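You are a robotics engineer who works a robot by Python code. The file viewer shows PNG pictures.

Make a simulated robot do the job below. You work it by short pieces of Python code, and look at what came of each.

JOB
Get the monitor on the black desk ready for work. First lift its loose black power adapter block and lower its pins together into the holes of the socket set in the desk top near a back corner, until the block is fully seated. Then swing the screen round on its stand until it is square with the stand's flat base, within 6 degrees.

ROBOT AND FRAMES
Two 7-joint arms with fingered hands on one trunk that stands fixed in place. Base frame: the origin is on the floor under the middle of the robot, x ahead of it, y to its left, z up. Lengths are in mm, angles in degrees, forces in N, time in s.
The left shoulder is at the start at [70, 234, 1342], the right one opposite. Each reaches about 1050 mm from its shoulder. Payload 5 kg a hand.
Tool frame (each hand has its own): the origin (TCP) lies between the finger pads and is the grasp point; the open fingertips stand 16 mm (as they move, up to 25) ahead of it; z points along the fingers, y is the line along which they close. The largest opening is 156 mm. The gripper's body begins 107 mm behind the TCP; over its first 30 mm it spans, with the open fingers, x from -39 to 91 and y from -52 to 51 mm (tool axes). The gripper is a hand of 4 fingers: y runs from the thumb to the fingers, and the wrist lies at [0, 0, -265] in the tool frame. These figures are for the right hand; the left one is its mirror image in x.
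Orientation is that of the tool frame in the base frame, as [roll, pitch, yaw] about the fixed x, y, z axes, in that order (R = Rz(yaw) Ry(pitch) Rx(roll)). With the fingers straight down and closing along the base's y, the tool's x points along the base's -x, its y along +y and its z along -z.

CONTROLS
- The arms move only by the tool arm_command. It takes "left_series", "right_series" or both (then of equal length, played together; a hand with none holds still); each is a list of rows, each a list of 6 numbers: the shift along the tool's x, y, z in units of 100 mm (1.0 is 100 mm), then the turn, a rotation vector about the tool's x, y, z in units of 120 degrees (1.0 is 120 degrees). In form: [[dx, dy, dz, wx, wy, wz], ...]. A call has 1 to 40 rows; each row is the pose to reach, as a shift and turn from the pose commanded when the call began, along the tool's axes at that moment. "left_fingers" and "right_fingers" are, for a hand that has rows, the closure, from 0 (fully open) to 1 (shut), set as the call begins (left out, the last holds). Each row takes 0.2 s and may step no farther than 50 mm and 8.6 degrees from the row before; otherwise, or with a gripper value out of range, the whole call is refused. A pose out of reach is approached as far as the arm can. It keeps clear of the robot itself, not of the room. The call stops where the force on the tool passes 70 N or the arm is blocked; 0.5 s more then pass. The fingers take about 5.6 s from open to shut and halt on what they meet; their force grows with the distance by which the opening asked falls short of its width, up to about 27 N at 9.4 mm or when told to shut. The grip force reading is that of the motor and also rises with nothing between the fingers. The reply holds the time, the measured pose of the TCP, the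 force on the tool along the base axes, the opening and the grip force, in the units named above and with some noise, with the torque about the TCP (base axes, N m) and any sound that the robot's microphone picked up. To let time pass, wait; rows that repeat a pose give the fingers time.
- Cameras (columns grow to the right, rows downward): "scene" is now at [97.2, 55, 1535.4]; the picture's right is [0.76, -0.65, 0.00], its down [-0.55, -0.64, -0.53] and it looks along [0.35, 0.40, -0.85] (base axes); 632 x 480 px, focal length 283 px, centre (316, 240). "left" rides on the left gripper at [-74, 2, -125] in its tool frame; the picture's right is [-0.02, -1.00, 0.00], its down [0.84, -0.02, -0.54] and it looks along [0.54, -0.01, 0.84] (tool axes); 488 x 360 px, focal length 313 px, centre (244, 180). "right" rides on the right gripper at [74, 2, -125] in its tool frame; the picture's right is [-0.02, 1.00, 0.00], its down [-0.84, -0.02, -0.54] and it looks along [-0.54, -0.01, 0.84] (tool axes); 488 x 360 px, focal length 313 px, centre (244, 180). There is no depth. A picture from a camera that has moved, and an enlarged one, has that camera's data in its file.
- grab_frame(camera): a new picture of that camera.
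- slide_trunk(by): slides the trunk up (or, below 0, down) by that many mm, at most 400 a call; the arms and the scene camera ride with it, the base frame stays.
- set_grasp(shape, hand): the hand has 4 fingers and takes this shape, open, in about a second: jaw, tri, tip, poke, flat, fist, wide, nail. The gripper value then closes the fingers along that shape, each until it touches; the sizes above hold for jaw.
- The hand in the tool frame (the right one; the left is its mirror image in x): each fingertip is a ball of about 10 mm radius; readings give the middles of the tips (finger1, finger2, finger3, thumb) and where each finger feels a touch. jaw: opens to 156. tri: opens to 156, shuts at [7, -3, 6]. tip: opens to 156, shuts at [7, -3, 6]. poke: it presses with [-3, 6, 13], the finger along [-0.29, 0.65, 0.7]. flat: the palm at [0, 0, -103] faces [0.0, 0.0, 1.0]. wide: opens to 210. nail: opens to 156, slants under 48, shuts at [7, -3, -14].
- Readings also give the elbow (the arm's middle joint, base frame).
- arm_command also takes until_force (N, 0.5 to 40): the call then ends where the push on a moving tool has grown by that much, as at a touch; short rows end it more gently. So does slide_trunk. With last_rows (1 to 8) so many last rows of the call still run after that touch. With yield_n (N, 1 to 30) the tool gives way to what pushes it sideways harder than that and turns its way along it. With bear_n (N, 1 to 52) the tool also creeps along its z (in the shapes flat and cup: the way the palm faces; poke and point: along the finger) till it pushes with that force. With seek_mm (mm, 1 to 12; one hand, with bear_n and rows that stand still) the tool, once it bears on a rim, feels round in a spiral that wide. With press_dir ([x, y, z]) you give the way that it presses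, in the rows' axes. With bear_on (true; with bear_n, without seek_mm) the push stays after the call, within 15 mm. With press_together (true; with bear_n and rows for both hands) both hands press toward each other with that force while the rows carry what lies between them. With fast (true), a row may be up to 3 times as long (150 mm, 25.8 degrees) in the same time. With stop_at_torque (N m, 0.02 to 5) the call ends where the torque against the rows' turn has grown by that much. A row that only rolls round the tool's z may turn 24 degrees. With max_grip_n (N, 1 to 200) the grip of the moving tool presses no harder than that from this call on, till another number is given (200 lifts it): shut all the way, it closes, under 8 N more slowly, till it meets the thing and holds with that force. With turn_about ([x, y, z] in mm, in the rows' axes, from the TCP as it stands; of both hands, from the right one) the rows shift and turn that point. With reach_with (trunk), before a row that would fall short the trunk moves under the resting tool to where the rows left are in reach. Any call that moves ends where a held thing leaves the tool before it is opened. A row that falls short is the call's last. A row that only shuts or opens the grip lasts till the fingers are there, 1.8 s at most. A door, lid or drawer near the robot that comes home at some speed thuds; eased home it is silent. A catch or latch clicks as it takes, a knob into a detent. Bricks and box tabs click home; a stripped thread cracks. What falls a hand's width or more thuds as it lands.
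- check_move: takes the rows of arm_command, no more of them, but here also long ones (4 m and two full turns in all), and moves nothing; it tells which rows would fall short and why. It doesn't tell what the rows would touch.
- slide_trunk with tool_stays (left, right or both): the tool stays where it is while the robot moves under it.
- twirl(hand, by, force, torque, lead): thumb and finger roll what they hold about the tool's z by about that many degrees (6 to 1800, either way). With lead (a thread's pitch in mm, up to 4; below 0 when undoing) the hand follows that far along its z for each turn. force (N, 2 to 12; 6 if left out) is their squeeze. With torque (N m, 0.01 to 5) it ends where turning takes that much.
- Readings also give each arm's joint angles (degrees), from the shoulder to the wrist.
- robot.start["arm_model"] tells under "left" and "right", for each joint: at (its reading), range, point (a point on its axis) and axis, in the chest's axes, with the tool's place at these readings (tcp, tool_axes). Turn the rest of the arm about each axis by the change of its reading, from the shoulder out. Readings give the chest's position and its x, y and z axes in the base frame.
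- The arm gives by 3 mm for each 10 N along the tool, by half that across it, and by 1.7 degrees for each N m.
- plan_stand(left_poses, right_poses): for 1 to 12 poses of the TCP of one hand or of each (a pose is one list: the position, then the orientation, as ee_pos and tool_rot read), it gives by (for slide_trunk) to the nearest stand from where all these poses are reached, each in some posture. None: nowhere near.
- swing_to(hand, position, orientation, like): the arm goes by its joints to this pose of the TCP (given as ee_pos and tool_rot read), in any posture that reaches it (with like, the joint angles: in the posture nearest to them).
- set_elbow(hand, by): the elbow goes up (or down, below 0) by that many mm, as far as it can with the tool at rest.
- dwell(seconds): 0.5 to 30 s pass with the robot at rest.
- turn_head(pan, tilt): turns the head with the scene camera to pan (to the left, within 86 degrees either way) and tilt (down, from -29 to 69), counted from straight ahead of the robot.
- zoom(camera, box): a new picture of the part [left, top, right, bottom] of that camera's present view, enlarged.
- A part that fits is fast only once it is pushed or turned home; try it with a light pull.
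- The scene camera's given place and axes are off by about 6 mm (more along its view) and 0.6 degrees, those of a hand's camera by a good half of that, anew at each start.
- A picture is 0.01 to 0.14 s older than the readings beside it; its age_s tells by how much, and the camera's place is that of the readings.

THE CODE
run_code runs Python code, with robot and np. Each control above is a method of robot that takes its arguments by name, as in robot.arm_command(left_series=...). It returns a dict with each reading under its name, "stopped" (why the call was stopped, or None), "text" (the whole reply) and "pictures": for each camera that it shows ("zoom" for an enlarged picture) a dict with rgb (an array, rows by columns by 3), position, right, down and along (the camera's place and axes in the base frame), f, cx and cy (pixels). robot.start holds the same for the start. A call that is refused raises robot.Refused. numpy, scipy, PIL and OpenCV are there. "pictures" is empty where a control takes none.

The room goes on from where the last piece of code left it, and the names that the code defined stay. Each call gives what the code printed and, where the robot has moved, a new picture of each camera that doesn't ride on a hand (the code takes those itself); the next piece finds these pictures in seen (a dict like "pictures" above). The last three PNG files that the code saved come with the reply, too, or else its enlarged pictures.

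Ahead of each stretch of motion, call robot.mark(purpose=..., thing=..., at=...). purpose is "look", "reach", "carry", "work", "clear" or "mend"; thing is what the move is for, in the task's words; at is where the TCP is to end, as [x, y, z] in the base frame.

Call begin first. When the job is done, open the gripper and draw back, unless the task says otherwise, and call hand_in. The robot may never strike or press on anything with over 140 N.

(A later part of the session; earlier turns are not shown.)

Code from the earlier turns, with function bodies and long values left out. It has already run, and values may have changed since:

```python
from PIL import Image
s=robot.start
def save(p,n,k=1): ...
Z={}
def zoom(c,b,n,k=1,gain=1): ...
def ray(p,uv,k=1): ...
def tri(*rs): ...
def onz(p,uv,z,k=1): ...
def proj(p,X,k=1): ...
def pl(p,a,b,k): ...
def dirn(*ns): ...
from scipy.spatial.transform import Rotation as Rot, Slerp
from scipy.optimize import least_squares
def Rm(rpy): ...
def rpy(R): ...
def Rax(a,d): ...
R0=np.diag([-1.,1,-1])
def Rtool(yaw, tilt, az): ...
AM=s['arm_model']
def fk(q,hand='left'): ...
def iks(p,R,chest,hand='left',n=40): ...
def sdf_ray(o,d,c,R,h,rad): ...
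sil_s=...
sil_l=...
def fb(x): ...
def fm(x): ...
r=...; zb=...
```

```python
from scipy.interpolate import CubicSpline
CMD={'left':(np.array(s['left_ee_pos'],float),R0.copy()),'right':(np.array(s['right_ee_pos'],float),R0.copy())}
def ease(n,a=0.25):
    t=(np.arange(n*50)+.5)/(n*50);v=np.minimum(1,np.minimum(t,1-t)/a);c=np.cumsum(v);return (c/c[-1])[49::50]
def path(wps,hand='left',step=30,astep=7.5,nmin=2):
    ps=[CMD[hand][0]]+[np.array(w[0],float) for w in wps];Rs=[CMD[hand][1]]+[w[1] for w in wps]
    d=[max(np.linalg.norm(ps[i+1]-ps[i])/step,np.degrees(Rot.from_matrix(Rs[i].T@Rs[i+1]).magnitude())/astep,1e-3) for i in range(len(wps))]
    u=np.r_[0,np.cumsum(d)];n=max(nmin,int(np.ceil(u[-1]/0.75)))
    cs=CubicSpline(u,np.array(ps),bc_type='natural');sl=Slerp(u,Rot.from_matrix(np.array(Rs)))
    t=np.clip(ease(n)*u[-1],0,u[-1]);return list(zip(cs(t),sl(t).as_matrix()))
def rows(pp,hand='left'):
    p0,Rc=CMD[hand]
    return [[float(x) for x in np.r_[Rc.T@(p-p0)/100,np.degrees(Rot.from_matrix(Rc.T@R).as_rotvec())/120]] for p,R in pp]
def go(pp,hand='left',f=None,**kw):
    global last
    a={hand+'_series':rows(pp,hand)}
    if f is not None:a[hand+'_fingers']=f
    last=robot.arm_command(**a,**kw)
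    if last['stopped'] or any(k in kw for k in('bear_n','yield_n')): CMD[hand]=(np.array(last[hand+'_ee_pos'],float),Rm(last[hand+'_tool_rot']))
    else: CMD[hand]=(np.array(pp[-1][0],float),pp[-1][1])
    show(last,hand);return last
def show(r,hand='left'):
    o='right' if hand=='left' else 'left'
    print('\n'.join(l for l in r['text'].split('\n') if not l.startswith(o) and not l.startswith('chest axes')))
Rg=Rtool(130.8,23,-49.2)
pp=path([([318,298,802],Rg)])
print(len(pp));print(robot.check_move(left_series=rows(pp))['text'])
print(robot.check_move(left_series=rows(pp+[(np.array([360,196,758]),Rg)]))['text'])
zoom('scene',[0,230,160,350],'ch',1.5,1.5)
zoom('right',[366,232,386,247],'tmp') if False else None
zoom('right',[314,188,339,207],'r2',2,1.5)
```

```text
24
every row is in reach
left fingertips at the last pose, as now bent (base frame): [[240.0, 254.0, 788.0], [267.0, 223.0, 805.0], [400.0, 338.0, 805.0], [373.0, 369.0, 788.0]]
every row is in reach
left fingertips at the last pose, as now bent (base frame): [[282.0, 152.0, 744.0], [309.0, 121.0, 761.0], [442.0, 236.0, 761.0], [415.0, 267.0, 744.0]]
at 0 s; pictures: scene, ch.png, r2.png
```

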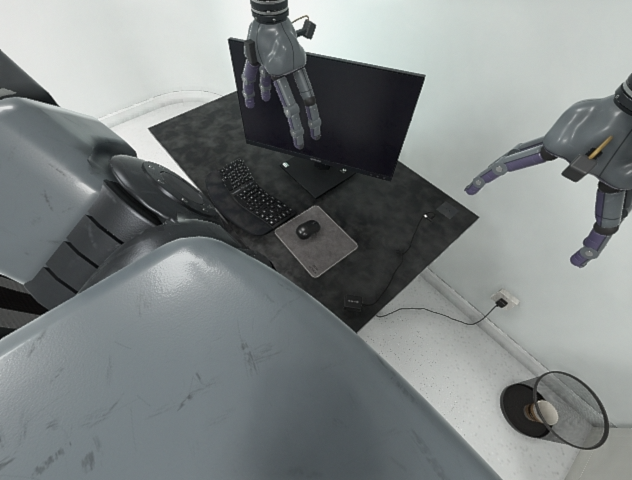

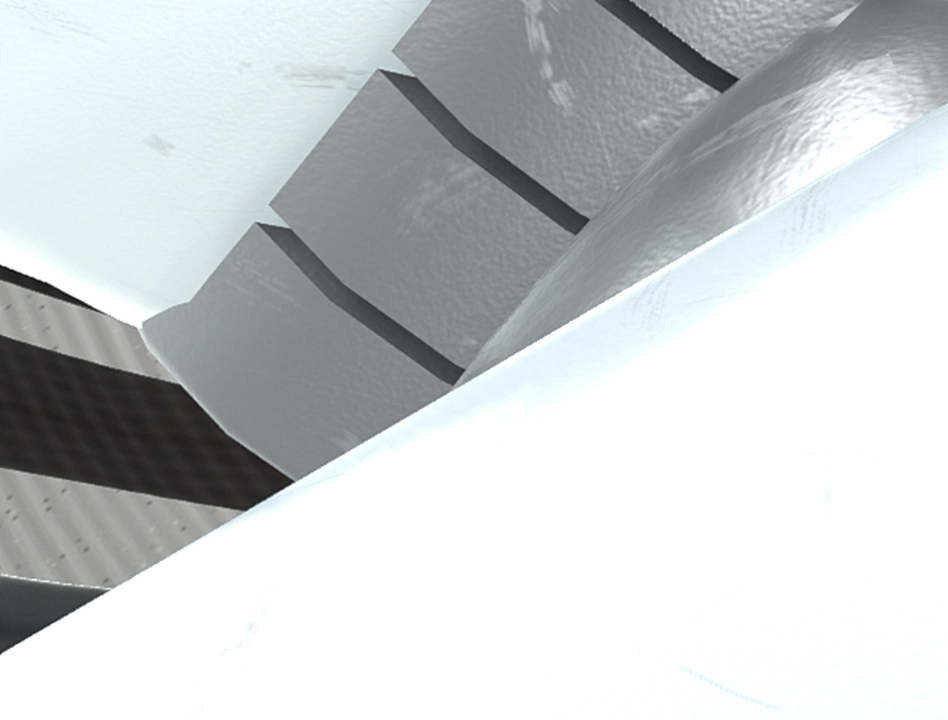

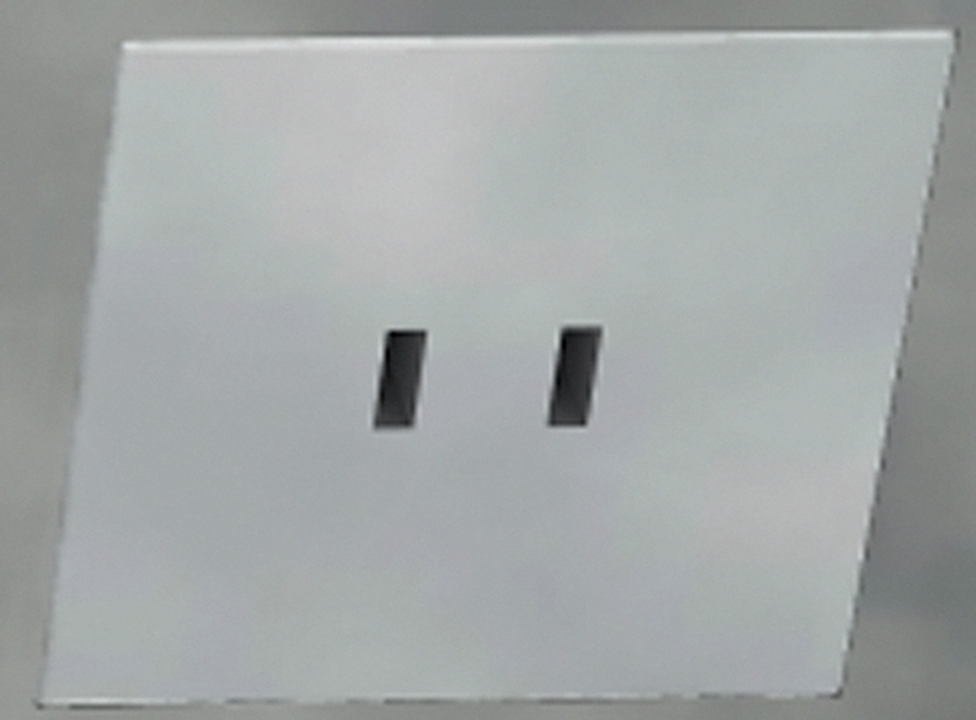

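```python
robot.mark(purpose='reach',thing='power adapter block',at=[362,194,758])
r=robot.set_grasp(shape='tri',hand='left');show(r)
go(pp,f=0.55)
def grab(c,n,k=2,gain=1):
    p=robot.grab_frame(camera=c)['pictures'][c];Z[n]=p
    save((255*np.clip(p['rgb']/255.*gain,0,1)).astype(np.uint8),n+'.png',k);return p
def zat(c,X,w,n,k=2,gain=1):
    p=robot.grab_frame(camera=c)['pictures'][c];u,v=proj(p,np.array(X,float));H,W=p['rgb'].shape[:2];h=w*H/W
    u=np.clip(u,w/2,W-w/2);v=np.clip(v,h/2,H-h/2)
    return zoom(c,[int(u-w/2),int(v-h/2),int(u+w/2),int(v+h/2)],n,k,gain)
grab('left','l2',2,1.5);zat('left',[364,192,742],110,'l3',2,2)
```

```text
time_s: 0.9
left_ee_pos: [403.2, 514.8, 1162.9]
left_tool_rot: [-180.0, 0.0, 180.0]
left_contact_force: [-0.3, -0.9, -0.2]
left_moment: [-0.02, -0.04, -0.01]
left_opening: 156.1
left_gripper_force: 0.1
left_shape: tri
left_fingertips: [[-22.0, 88.4, 5.8], [21.6, 88.6, 5.9], [22.8, -88.3, 5.8], [-21.9, -87.9, 6.2]]
left_joint angles: [28.5, 129.5, -40.9, 112.9, -59.7, 72.9, -95.0]
left_elbow: [-3.7, 517.9, 1534.4]
trunk travel left (down, up): [-728.0, 212.0]
chest position: [-0.7, 0.8, 1342.2]
head pan, tilt: [49.3, 57.9]
time_s: 6.2
left_ee_pos: [320.1, 298.1, 803.2]
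left_tool_rot: [179.8, -23.1, -49.2]
left_contact_force: [-0.4, -0.7, 1.6]
left_moment: [0.01, 0.0, -0.04]
left_opening: 69.1
left_gripper_force: 0.0
left_shape: tri
left_fingertips: [[-21.8, 44.0, 6.0], [21.8, 44.1, 6.0], [21.5, -44.1, 5.4], [-22.6, -43.5, 6.1]]
left_joint angles: [-42.3, 115.9, -30.9, 126.0, -50.6, -9.9, 24.1]
left_elbow: [182.6, 558.0, 1425.0]
left joints allow a turn about the tool's z of: [240.0, -230.0]
trunk travel left (down, up): [-728.0, 212.0]
chest position: [-0.5, 0.5, 1341.8]
head pan, tilt: [49.3, 57.9]
at 6 s; pictures: scene, l2.png, l3.png
```

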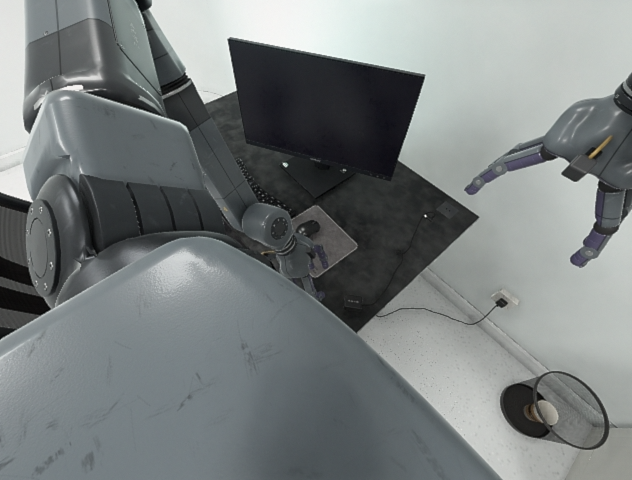

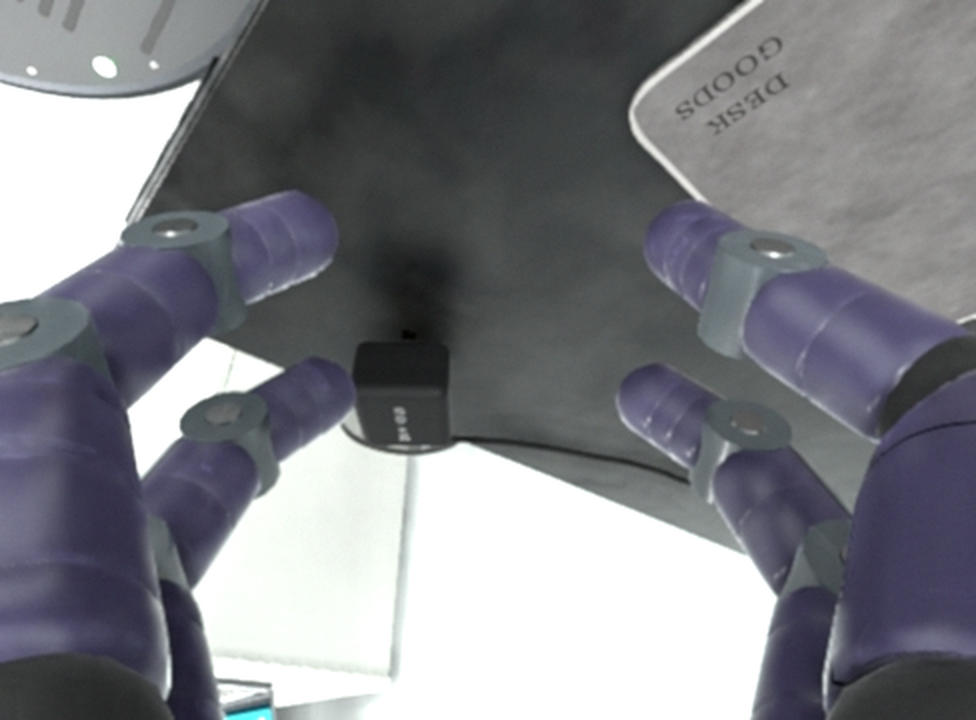

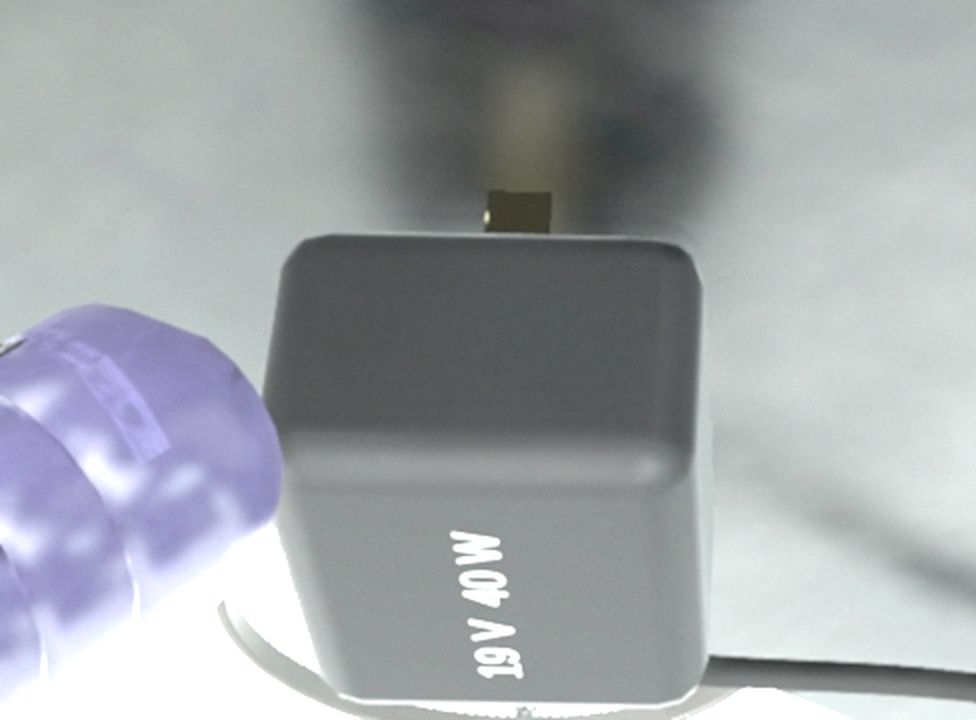

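```python
np.set_printoptions(precision=2,suppress=True,linewidth=150)
sil_3=[(325,235),(420,233),(600,235),(660,238),(690,255),(703,290),(712,425),(711,560),(708,670),(697,694),(670,704),(520,702),(365,700),(338,690),(322,660),(290,535),(272,335),(284,266),(300,244)]
SIL=[('s1','scene',1.5,sil_s),('l1','left',2,sil_l),('l3','left',2,sil_3)]
CI={'scene':0,'left':1,'right':2}
def corr(p,e,dp=(0,0,0)):
    B=np.array([p['right'],p['down'],p['along']]).T
    B2=B@Rot.from_rotvec(np.radians(e[3:6])).as_matrix()
    q=dict(p);q['position']=p['position']+B@e[:3]+np.array(dp);q['right'],q['down'],q['along']=B2.T;return q
PRI=np.array([[4,4,7,.4,.4,.4],[2.2,2.2,4,.22,.22,.22],[2.2,2.2,4,.22,.22,.22]])
# points in block frame: (name, picture, cam, k, uv)
TXT=[(0,'s1','scene',1.5,(317,372)),(0,'l1','left',2,(383,513)),(0,'l3','left',2,(452,533)),(1,'s1','scene',1.5,(546,403)),(1,'l1','left',2,(618,361)),(1,'l3','left',2,(479,671))]
PIN=[('l3','left',2,(489,191),(-7.1,-3.15)),('l3','left',2,(551,192),(-7.1,3.15))]
def fb(x):
    c=x[:3];R=Rax([0,0,1],x[3]);h=x[4:7];E=x[8:26].reshape(3,6);e=[];T=x[26:30].reshape(2,2);pl_=x[30]
    D={n[0]:x[31+3*i:34+3*i] for i,n in enumerate(SIL)}
    for n,cam,k,pts in SIL:
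        p=corr(Z[n],E[CI[cam]],D[n])
        for q in pts: o,d=ray(p,q,k);e.append(sdf_ray(o,d,c,R,h,x[7])/0.2)
    for i,n,cam,k,q in TXT:
        o,d=ray(corr(Z[n],E[CI[cam]],D[n]),q,k);e+=list(np.cross(c+R@np.r_[T[i],h[2]]-o,d)/0.3)
    for n,cam,k,q,xy in PIN:
        o,d=ray(corr(Z[n],E[CI[cam]],D[n]),q,k);e+=list(np.cross(c+R@np.r_[xy,-h[2]-pl_]-o,d)/0.3)
    return np.r_[e,(E/PRI).ravel(),x[31:]/0.3]
x0=np.r_[364,192,749,-49,25,20,14,5,np.zeros(18),-14,0,14,0,16,np.zeros(9)]
r=least_squares(fb,x0);XB=r.x;print(r.x[:8],r.cost);print(r.x[8:26].reshape(3,6),r.x[26:]);print(np.sqrt(np.diag(np.linalg.inv(r.jac.T@r.jac)))[:8]);print(r.fun[56:80])
Rg=Rtool(220.8,21,40.8)
pp=path([([356,186,800],Rg)])
print(len(pp));print(robot.check_move(left_series=rows(pp+[(np.array([362,190,759]),Rg)]))['text'])
```

```text
[367.65 189.37 750.98 -49.14  24.98  19.76  14.     4.8 ] 24.558547905256845
[[ 4.75  1.19 -1.63  0.12  0.4  -0.24]
 [-0.21 -1.3  -5.64 -0.02  0.    0.19]
 [ 0.   -0.    0.   -0.   -0.    0.  ]] [-14.32  -2.28  13.22  -2.44  15.91   0.02  -0.02  -0.     0.02  -0.    -0.03  -0.03   0.03   0.03]
[1.18 1.17 2.86 0.25 0.11 0.11 0.15 0.22]
[ 0.65  0.1   0.24 -0.16 -0.06  0.07 -0.89 -0.42 -0.2   1.84 -0.6   0.56 -1.29  0.38  0.02 -1.28 -0.51 -0.53 -0.42  0.6  -1.   -0.32  0.57 -0.88]
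17
every row is in reach
left fingertips at the last pose, as now bent (base frame): [[377.0, 145.0, 746.0], [408.0, 171.0, 761.0], [351.0, 238.0, 761.0], [320.0, 211.0, 746.0]]
at 6 s; pictures: scene
```

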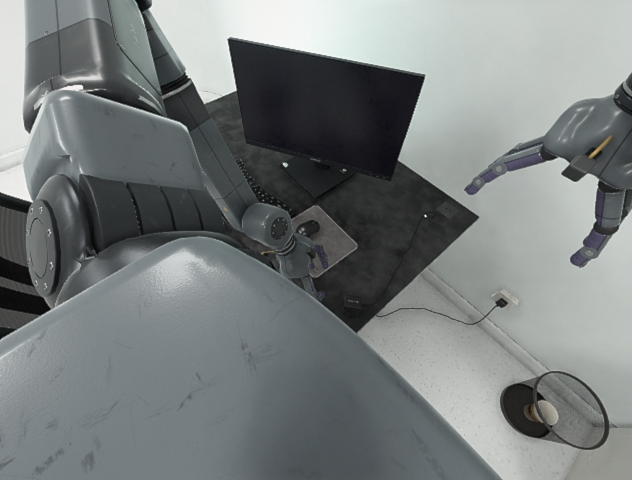

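```python
TILT=21.5
Rg=Rtool(220.85,TILT,40.85)
go(path([([362,185,803],Rg)]))
grab('left','l4',2,1.5);zat('left',[367,189,750],150,'l5',2,2)
```

```text
time_s: 10.7
left_ee_pos: [361.8, 184.8, 803.1]
left_tool_rot: [-179.9, -21.5, 40.8]
left_contact_force: [-0.4, -0.9, -0.2]
left_moment: [0.0, 0.0, 0.03]
left_opening: 69.1
left_gripper_force: 0.2
left_shape: tri
left_fingertips: [[-21.8, 44.0, 6.0], [21.8, 44.1, 6.0], [21.5, -44.1, 5.4], [-22.6, -43.5, 6.1]]
left_joint angles: [-22.6, 34.5, -42.3, 130.3, -14.1, -91.5, 2.6]
left_elbow: [-25.6, 411.1, 1053.5]
left joints allow a turn about the tool's z of: [210.0, -110.0]
trunk travel left (down, up): [-728.0, 212.0]
chest position: [-0.7, 0.4, 1342.6]
head pan, tilt: [49.3, 57.9]
at 11 s; pictures: scene, l4.png, l5.png
```

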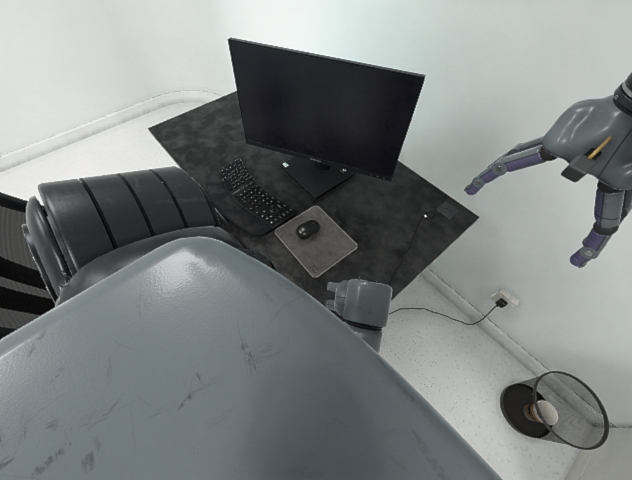

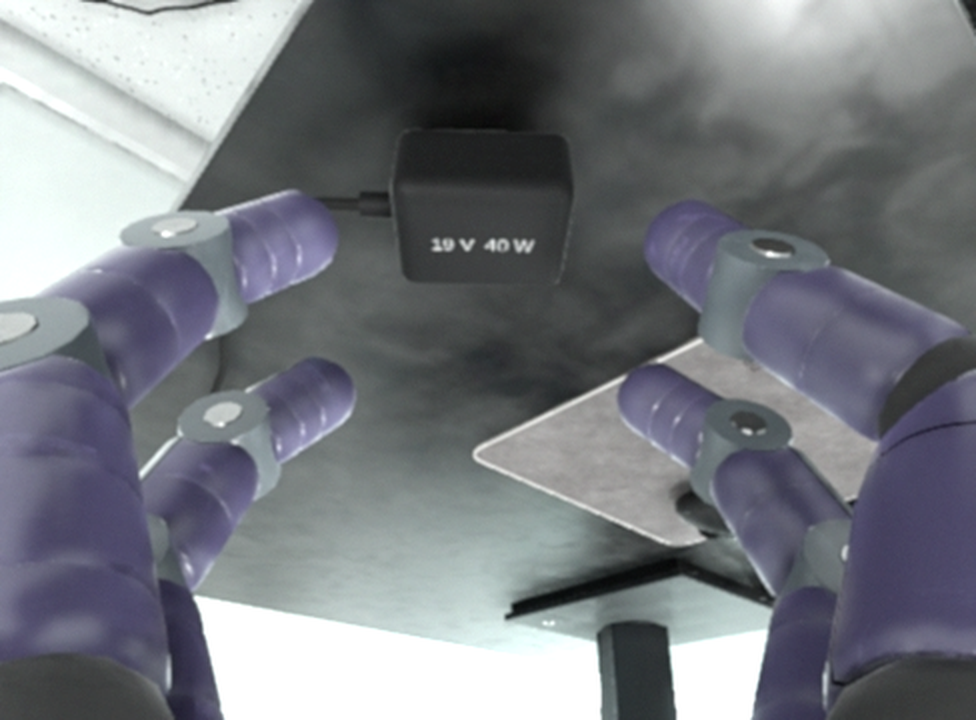

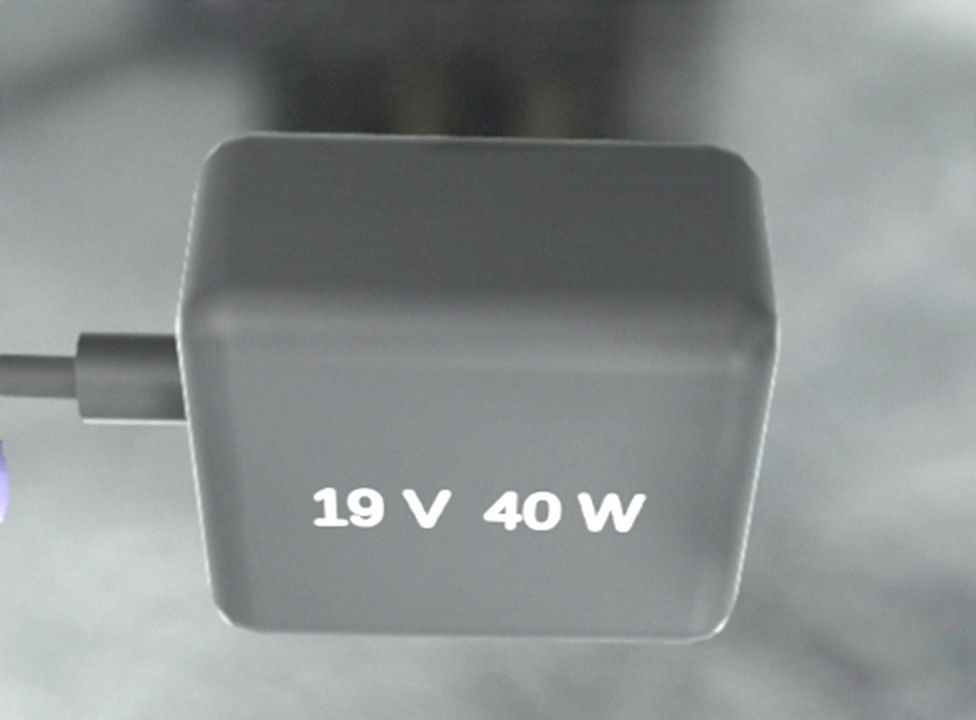

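```python
sil_5=[(255,132),(480,138),(705,144),(740,154),(759,178),(769,250),(778,330),(758,470),(735,605),(722,632),(690,642),(470,637),(260,632),(232,625),(214,600),(195,470),(176,325),(190,240),(204,165),(222,142)]
SIL.append(('l5','left',2,sil_5));TXT+= [(0,'l5','left',2,(645,495)),(1,'l5','left',2,(327,488))]
r=least_squares(fb,np.r_[XB,0,0,0]);XB=r.x;print(r.x[:8],r.cost);print(r.x[8:26].reshape(3,6),r.x[26:]);print(np.sqrt(np.diag(np.linalg.inv(r.jac.T@r.jac)))[:8])
from PIL import ImageDraw
p=zoom('left',[110,70,380,269],'l6',2,1.5)
tp=np.array(last['left_ee_pos'])+np.array(last['left_fingertips'])@Rm(last['left_tool_rot']).T
im=Image.open('l6.png');dr=ImageDraw.Draw(im)
for pc,col in((p,'red'),(corr(p,XB[14:20]),'yellow')):
  for t in tp:
    d=t-pc['position'];a=np.cross(d,[0,0,1]);a/=np.linalg.norm(a);b=np.cross(d,a);b/=np.linalg.norm(b)
    th=np.linspace(0,6.283,40);dr.line([tuple(q) for q in proj(pc,t+10*(np.outer(np.cos(th),a)+np.outer(np.sin(th),b)),2)],fill=col)
im.save('l6.png')
zoom('scene',[0,230,160,350],'ch2',1.5,1.5)
```

```text
[368.35 188.59 749.29 -49.05  24.98  19.77  14.08   4.8 ] 30.941556059278177
[[ 4.82  1.15 -0.85  0.05  0.44 -0.31]
 [-0.7  -2.25 -4.2  -0.03  0.14  0.11]
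 [-0.   -0.    0.   -0.    0.   -0.  ]] [-14.46  -2.2   13.12  -2.34  15.88   0.02  -0.02  -0.     0.06  -0.05   0.01  -0.12  -0.01   0.11   0.04   0.08  -0.11]
[0.4  0.49 1.86 0.22 0.09 0.09 0.12 0.18]
at 11 s; pictures: l6.png, ch2.png
```

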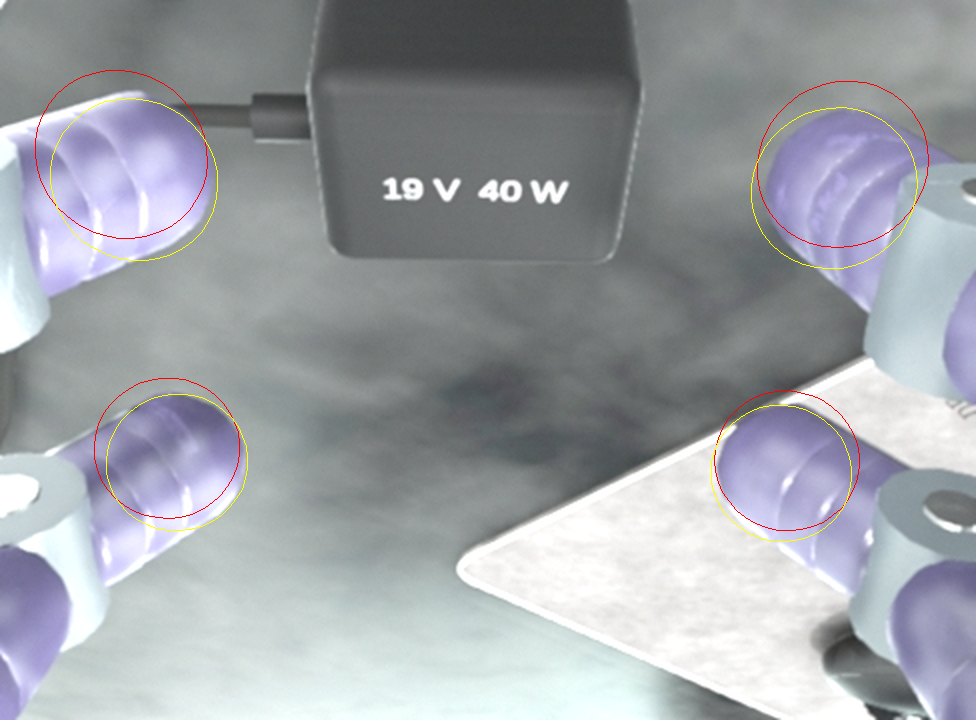

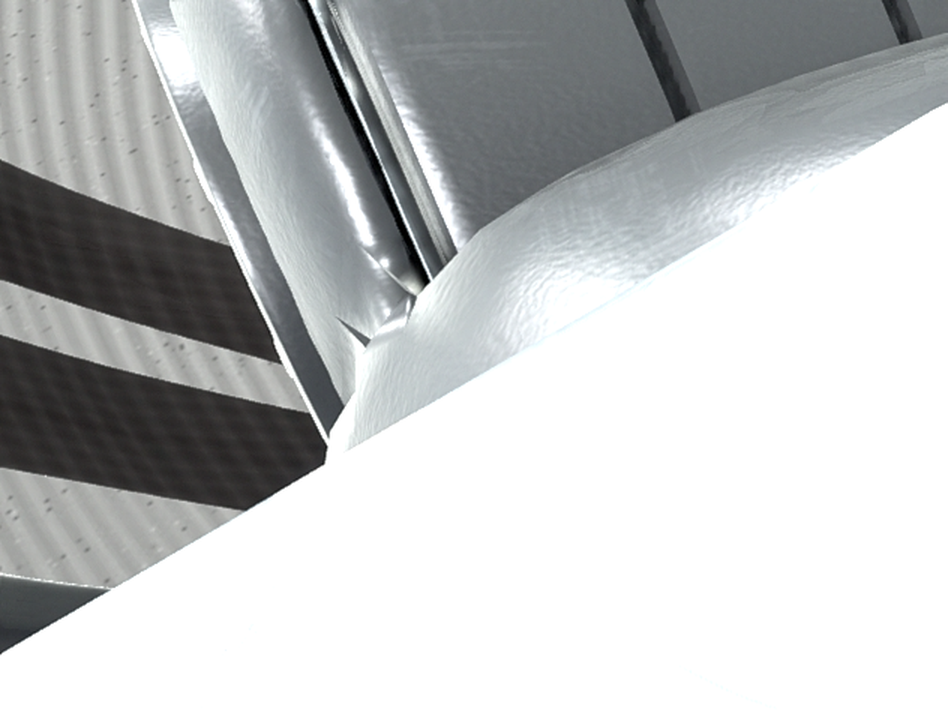

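```python
Rg=Rtool(220.95,TILT,40.95)
ax=np.array([np.cos(np.radians(40.95)),np.sin(np.radians(40.95)),0])
pg=np.array([368.35,188.6,754.7])-0.6*ax-6*Rg[:,2];print(pg)
robot.mark(purpose='reach',thing='power adapter block',at=[float(v) for v in pg])
go(path([(pg,Rg)],step=10),f=0.61)
grab('left','l7',2,1.5);zat('left',[368,189,750],220,'l8',2,2)
```

```text
[366.24 186.77 760.28]
time_s: 12.1
left_ee_pos: [365.6, 186.7, 761.0]
left_tool_rot: [-179.9, -21.5, 40.6]
left_contact_force: [-1.3, -0.1, 0.2]
left_moment: [0.02, -0.02, -0.03]
left_opening: 60.8
left_gripper_force: 0.0
left_shape: tri
left_fingertips: [[-21.8, 39.5, 5.9], [21.3, 38.7, 7.3], [22.2, -40.2, 6.3], [-21.6, -40.4, 6.6]]
left_joint angles: [-22.0, 33.8, -42.9, 124.1, -14.4, -86.3, 3.9]
left_elbow: [-22.6, 412.7, 1052.1]
left joints allow a turn about the tool's z of: [230.0, -110.0]
trunk travel left (down, up): [-728.0, 212.0]
chest position: [-0.8, 0.6, 1342.6]
head pan, tilt: [49.3, 57.9]
at 12 s; pictures: scene, l7.png, l8.png
```

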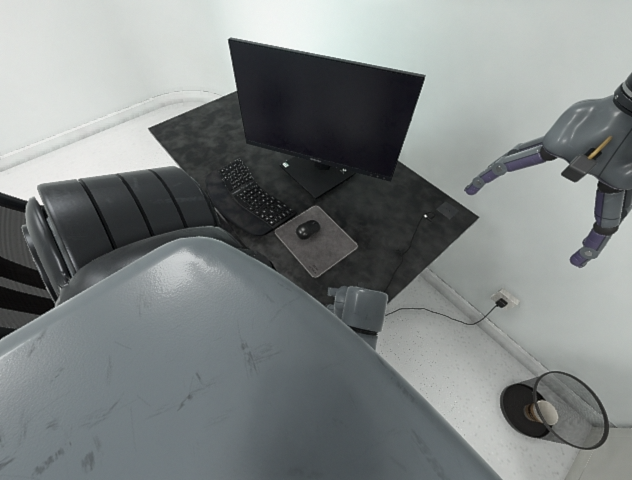

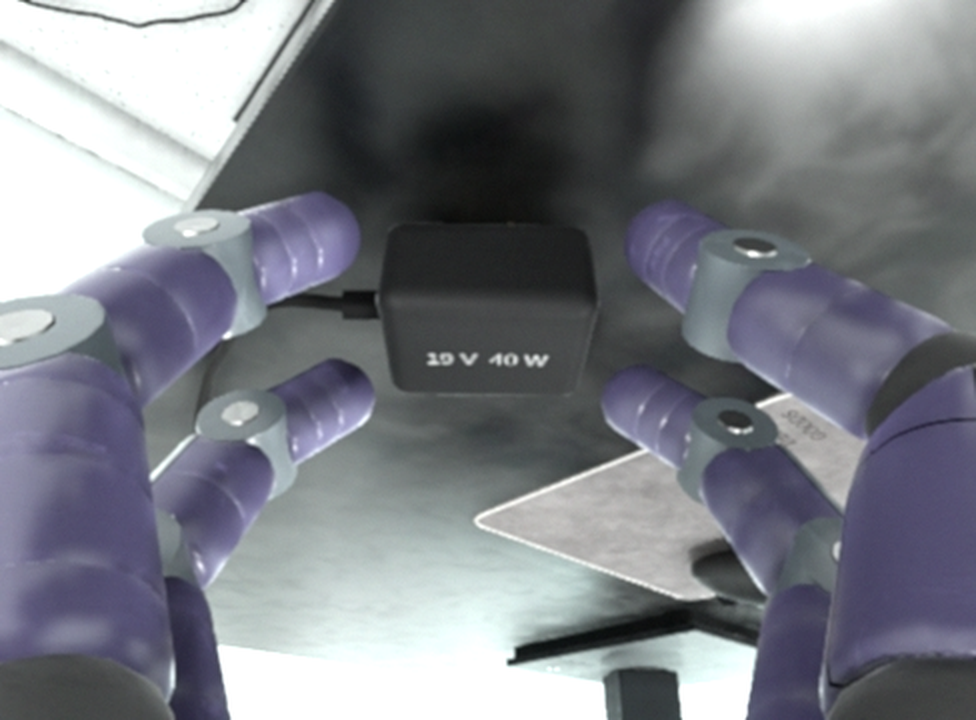

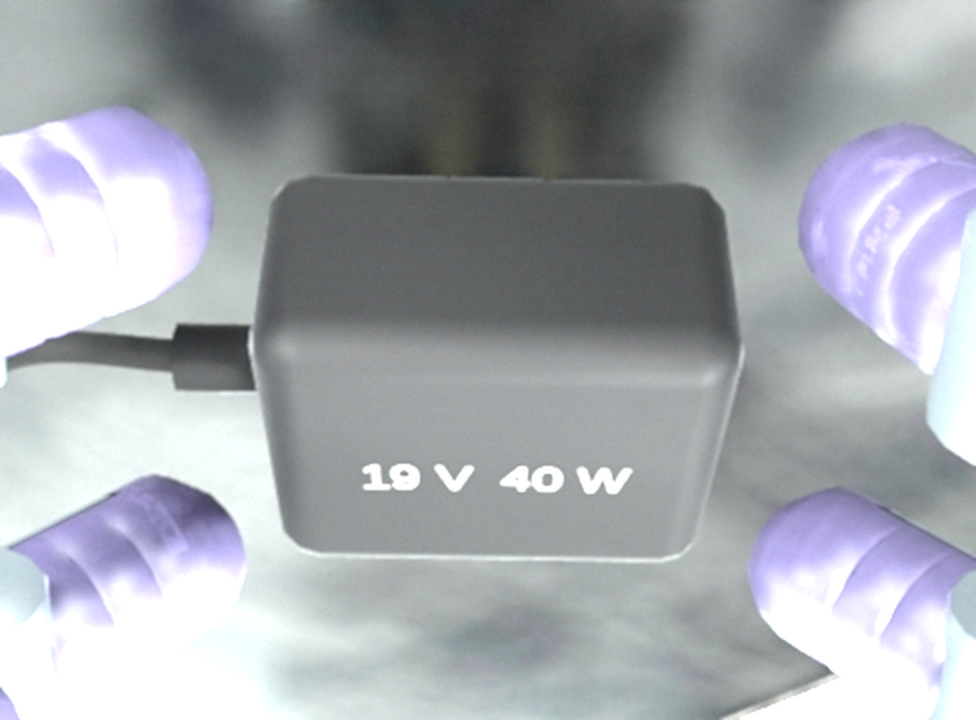

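```python
sil_8=[(315,175),(490,178),(680,182),(706,189),(724,212),(735,285),(744,350),(722,445),(696,535),(685,553),(660,561),(490,559),(325,556),(300,550),(283,528),(265,430),(249,342),(260,265),(271,203),(288,182)]
SIL.append(('l8','left',2,sil_8));TXT+= [(0,'l8','left',2,(633,468)),(1,'l8','left',2,(374,463))]
PIN+=[('l8','left',2,(449,175),(6.35,-3.15)),('l8','left',2,(547,177),(-6.35,-3.15))]
r=least_squares(fb,np.r_[XB,0,0,0]);XB=r.x;print(r.x[:8],r.cost);print(r.x[8:26].reshape(3,6),r.x[26:]);print(np.sqrt(np.diag(np.linalg.inv(r.jac.T@r.jac)))[:8])
tp=np.array(last['left_ee_pos'])+np.array(last['left_fingertips'])@Rm(last['left_tool_rot']).T
print((tp-XB[:3])@Rax([0,0,1],XB[3]))
```

```text
[368.15 188.5  749.55 -49.11  25.    19.8   14.11   4.85] 36.22256821431524
[[ 4.47  0.97 -1.34  0.05  0.46 -0.28]
 [-0.99 -2.1  -4.43 -0.03  0.15  0.15]
 [ 0.   -0.    0.   -0.   -0.    0.  ]] [-14.57  -2.21  13.05  -2.33  15.85   0.02  -0.02  -0.     0.05  -0.05   0.    -0.11   0.     0.13  -0.22   0.22  -0.12   0.27  -0.16  -0.01]
[0.36 0.44 1.84 0.21 0.08 0.08 0.11 0.17]
[[ 39.09 -21.4   -2.09]
 [ 38.49  19.21  12.4 ]
 [-40.4   20.03  13.79]
 [-40.81 -20.61  -2.54]]
at 12 s; pictures: none, as the robot has not moved
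```

```python
pg2=pg+0.5*Rg[:,1]
go([(pg2,Rg)],f=1.0,max_grip_n=20)
zat('left',[368,189,750],220,'l9',2,2)
tp=np.array(last['left_ee_pos'])+np.array(last['left_fingertips'])@Rm(last['left_tool_rot']).T
print((tp-XB[:3])@Rax([0,0,1],XB[3]))
```

```text
time_s: 13.5
left_ee_pos: [366.4, 186.2, 760.4]
left_tool_rot: [179.9, -21.4, 40.6]
left_contact_force: [0.6, -0.5, 0.5]
left_moment: [-0.01, 0.02, 0.04]
left_opening: 44.3
left_gripper_force: 20.1
left_shape: tri
left_fingertips: [[-21.9, 31.0, 6.0], [21.6, 31.2, 6.2], [21.4, -32.9, 5.4], [-21.6, -30.0, 5.8]]
left_touch: [[-18.7, 26.2, 6.7], [21.2, 24.9, 6.3], [22.4, -25.6, 6.3], [-20.0, -23.9, 7.0]]
left_joint angles: [-21.9, 33.7, -42.9, 124.0, -14.3, -86.2, 3.8]
left_elbow: [-19.8, 410.6, 1051.5]
left joints allow a turn about the tool's z of: [230.0, -110.0]
trunk travel left (down, up): [-728.0, 212.0]
chest position: [-0.7, 0.6, 1342.5]
head pan, tilt: [49.3, 57.9]
[[ 31.51 -21.21  -2.67]
 [ 31.92  19.36  13.01]
 [-32.18  19.25  13.58]
 [-29.48 -20.66  -2.48]]
at 14 s; pictures: scene, l9.png
```

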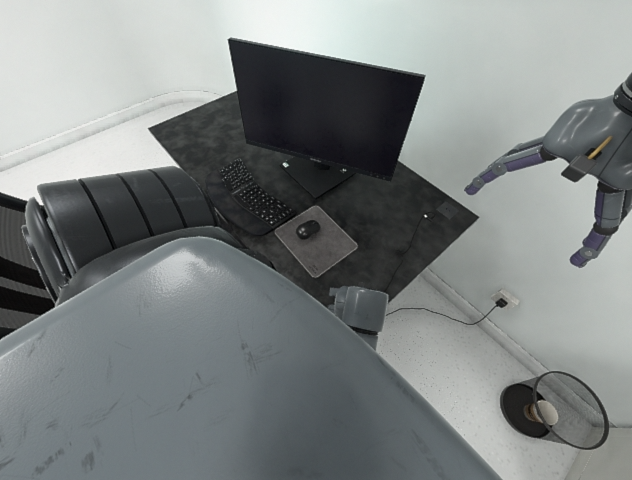

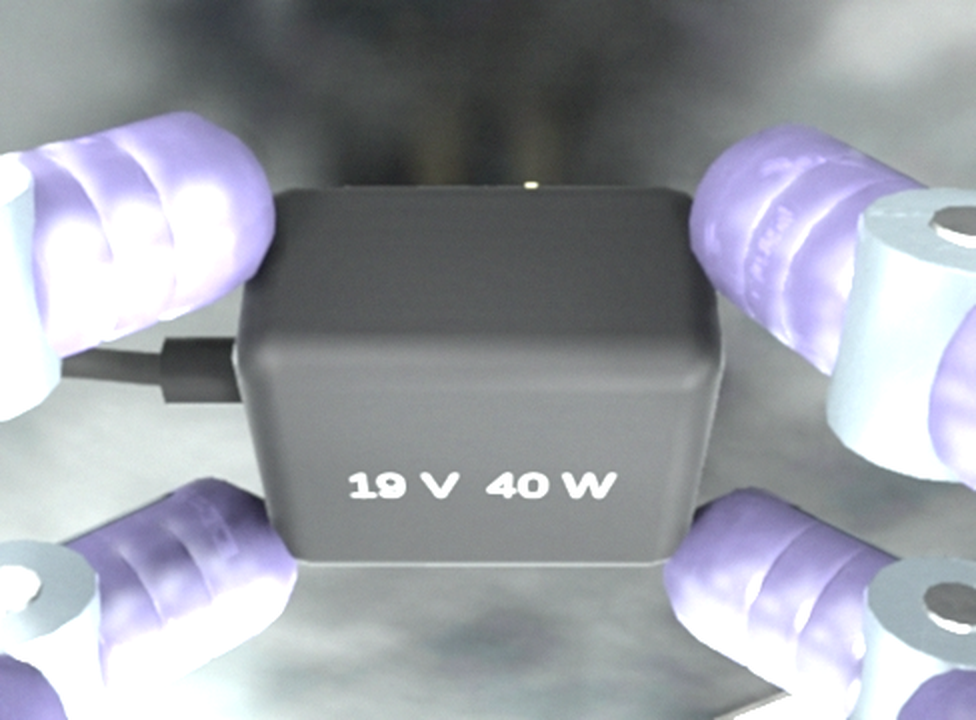

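```python
Rs=Rtool(180,TILT,0)
pp=path([([372,190,795],Rg),([450,212,825],Rtool(210,TILT,30)),([680,235,828],Rtool(190,TILT,10)),([845,228,820],Rs)],step=32)
print(len(pp),np.array([p for p,_ in pp])[:8]);c=robot.check_move(left_series=rows(pp))['text'];print(c)
if c.startswith('every'):
    robot.mark(purpose='carry',thing='power adapter block',at=[897,221,765])
    go(pp)
    grab('left','l10',2,1.5);grab('right','r3',2,1.3)
```

```text
22 [[366.68 186.61 763.34]
 [367.17 187.29 772.43]
 [369.16 188.7  786.63]
 [376.91 191.82 802.52]
 [396.21 197.87 815.28]
 [427.87 206.53 822.68]
 [463.05 214.98 826.08]
 [496.76 221.74 828.32]]
every row is in reach
left fingertips at the last pose, as now bent (base frame): [[827.0, 197.0, 806.0], [868.0, 197.0, 823.0], [868.0, 260.0, 823.0], [827.0, 258.0, 806.0]]
time_s: 19.0
left_ee_pos: [846.6, 229.1, 820.6]
left_tool_rot: [180.0, -21.3, -0.1]
left_contact_force: [-0.6, 0.1, -0.4]
left_moment: [-0.02, 0.04, -0.01]
left_opening: 44.2
left_gripper_force: 20.3
left_shape: tri
left_fingertips: [[-21.9, 31.0, 6.0], [21.6, 31.2, 6.2], [21.4, -32.9, 5.4], [-21.6, -30.0, 5.8]]
left_touch: [[-19.2, 25.4, 7.0], [21.3, 24.8, 6.4], [21.9, -24.7, 5.7], [-20.4, -23.5, 6.5]]
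left_joint angles: [44.9, 16.6, -44.0, 55.7, 30.7, -66.0, -64.9]
left_elbow: [328.6, 310.5, 1115.0]
left joints allow a turn about the tool's z of: [120.0, -260.0]
trunk travel left (down, up): [-728.0, 212.0]
chest position: [-0.5, 0.6, 1342.6]
head pan, tilt: [49.3, 57.9]
at 19 s; pictures: scene, l10.png, r3.png
```

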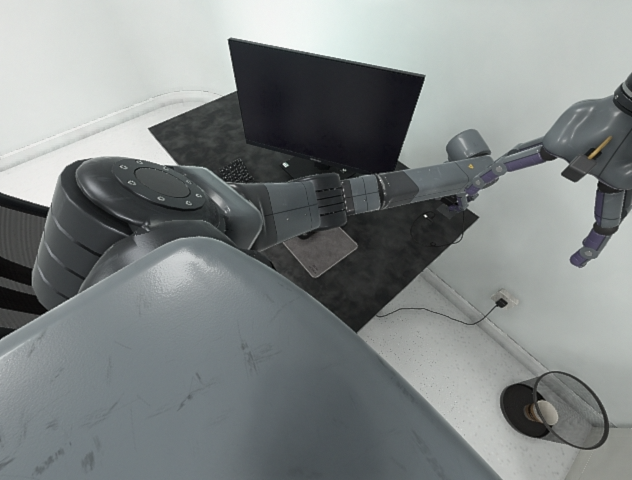

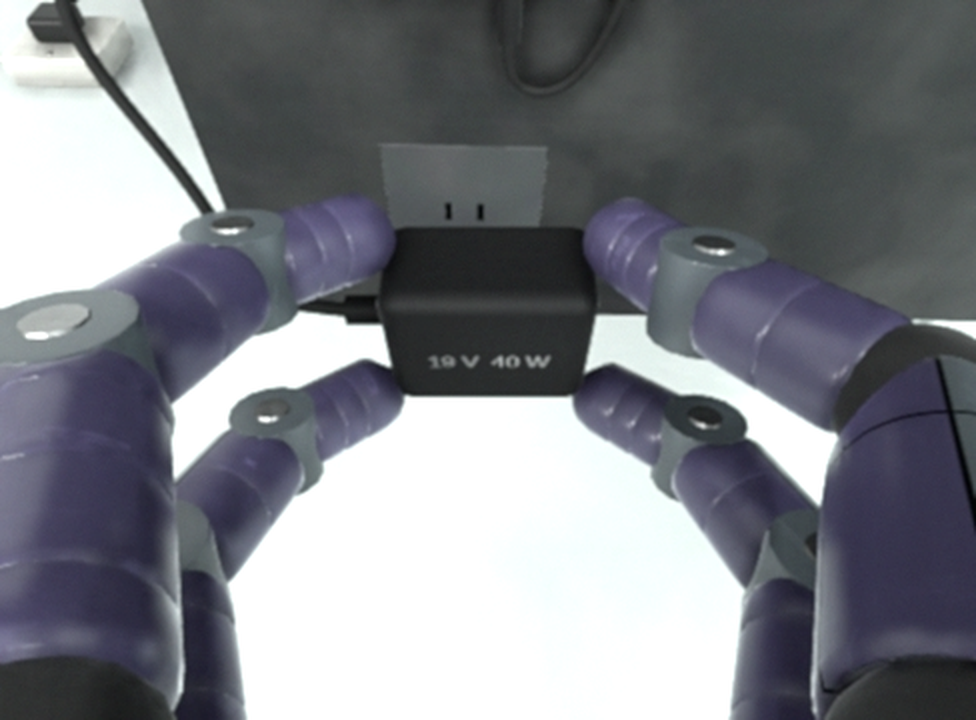

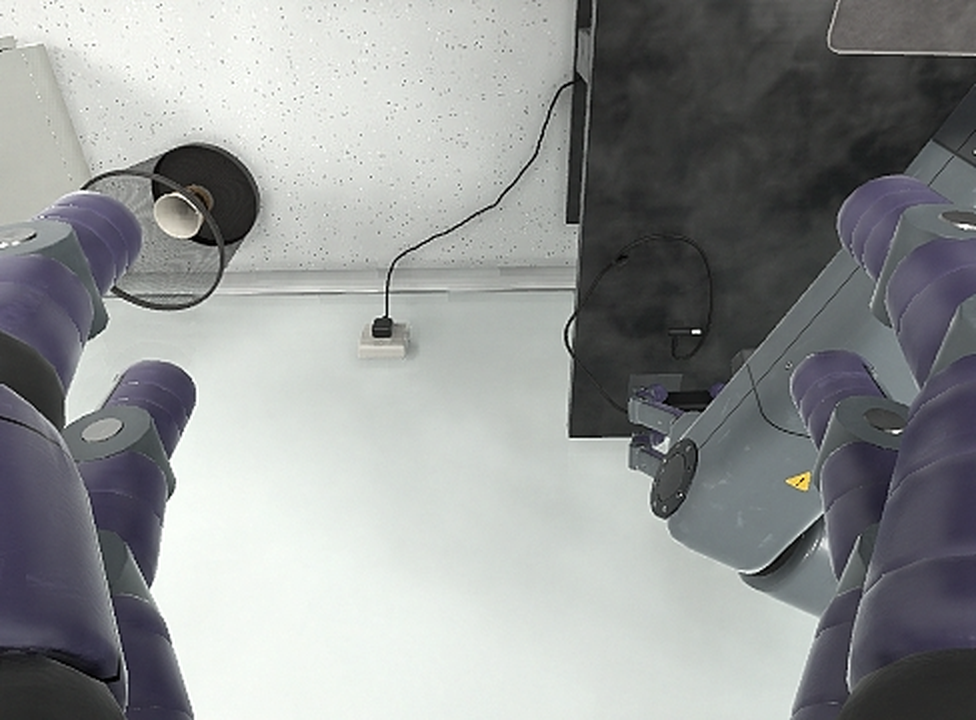

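```python
zoom('left',[150,62,340,202],'l11',2,2)
r=robot.slide_trunk(by=-290,tool_stays='left');print(r['text']);last=r
zoom('left',[150,62,340,202],'l12',2,2)
zat('right',[875,225,760],110,'r4',2,1.6)
```

```text
time_s: 23.7
left_ee_pos: [846.6, 229.2, 822.6]
left_tool_rot: [180.0, -21.3, -0.1]
left_contact_force: [-0.1, 0.4, -1.2]
left_moment: [-0.02, 0.01, 0.04]
left_opening: 44.2
left_gripper_force: 19.7
left_shape: tri
left_fingertips: [[-21.9, 31.0, 6.0], [21.6, 31.2, 6.2], [21.4, -32.9, 5.4], [-21.6, -30.0, 5.8]]
left_touch: [[-19.4, 26.7, 7.2], [21.7, 25.3, 6.2], [22.4, -24.6, 6.7], [-18.7, -24.0, 7.1]]
left_joint angles: [58.4, 20.9, -36.7, 75.0, 36.4, -96.3, -63.4]
left_elbow: [367.5, 342.5, 898.0]
right_ee_pos: [532.9, 36.8, 899.8]
right_tool_rot: [180.0, -0.1, 179.9]
right_contact_force: [-0.5, 0.0, -0.2]
right_moment: [-0.01, 0.02, 0.02]
right_opening: 155.8
right_gripper_force: 0.1
right_shape: jaw
right_fingertips: [[22.0, 87.9, 6.7], [-22.0, 86.9, 6.1], [-22.5, -87.5, 5.9], [21.6, -86.6, 6.2]]
right_joint angles: [77.0, 22.1, -63.0, 111.1, 86.1, -114.6, -4.7]
right_elbow: [400.0, -341.8, 990.0]
trunk travel left (down, up): [-438.0, 502.0]
chest position: [0.0, 0.3, 1052.9]
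chest axes: [[1.0, 0.0, -0.0003], [0.0, 1.0, -0.0001], [0.0003, 0.0001, 1.0]]
head pan, tilt: [49.3, 57.9]
at 24 s; pictures: scene, l11.png, l12.png, r4.png
```

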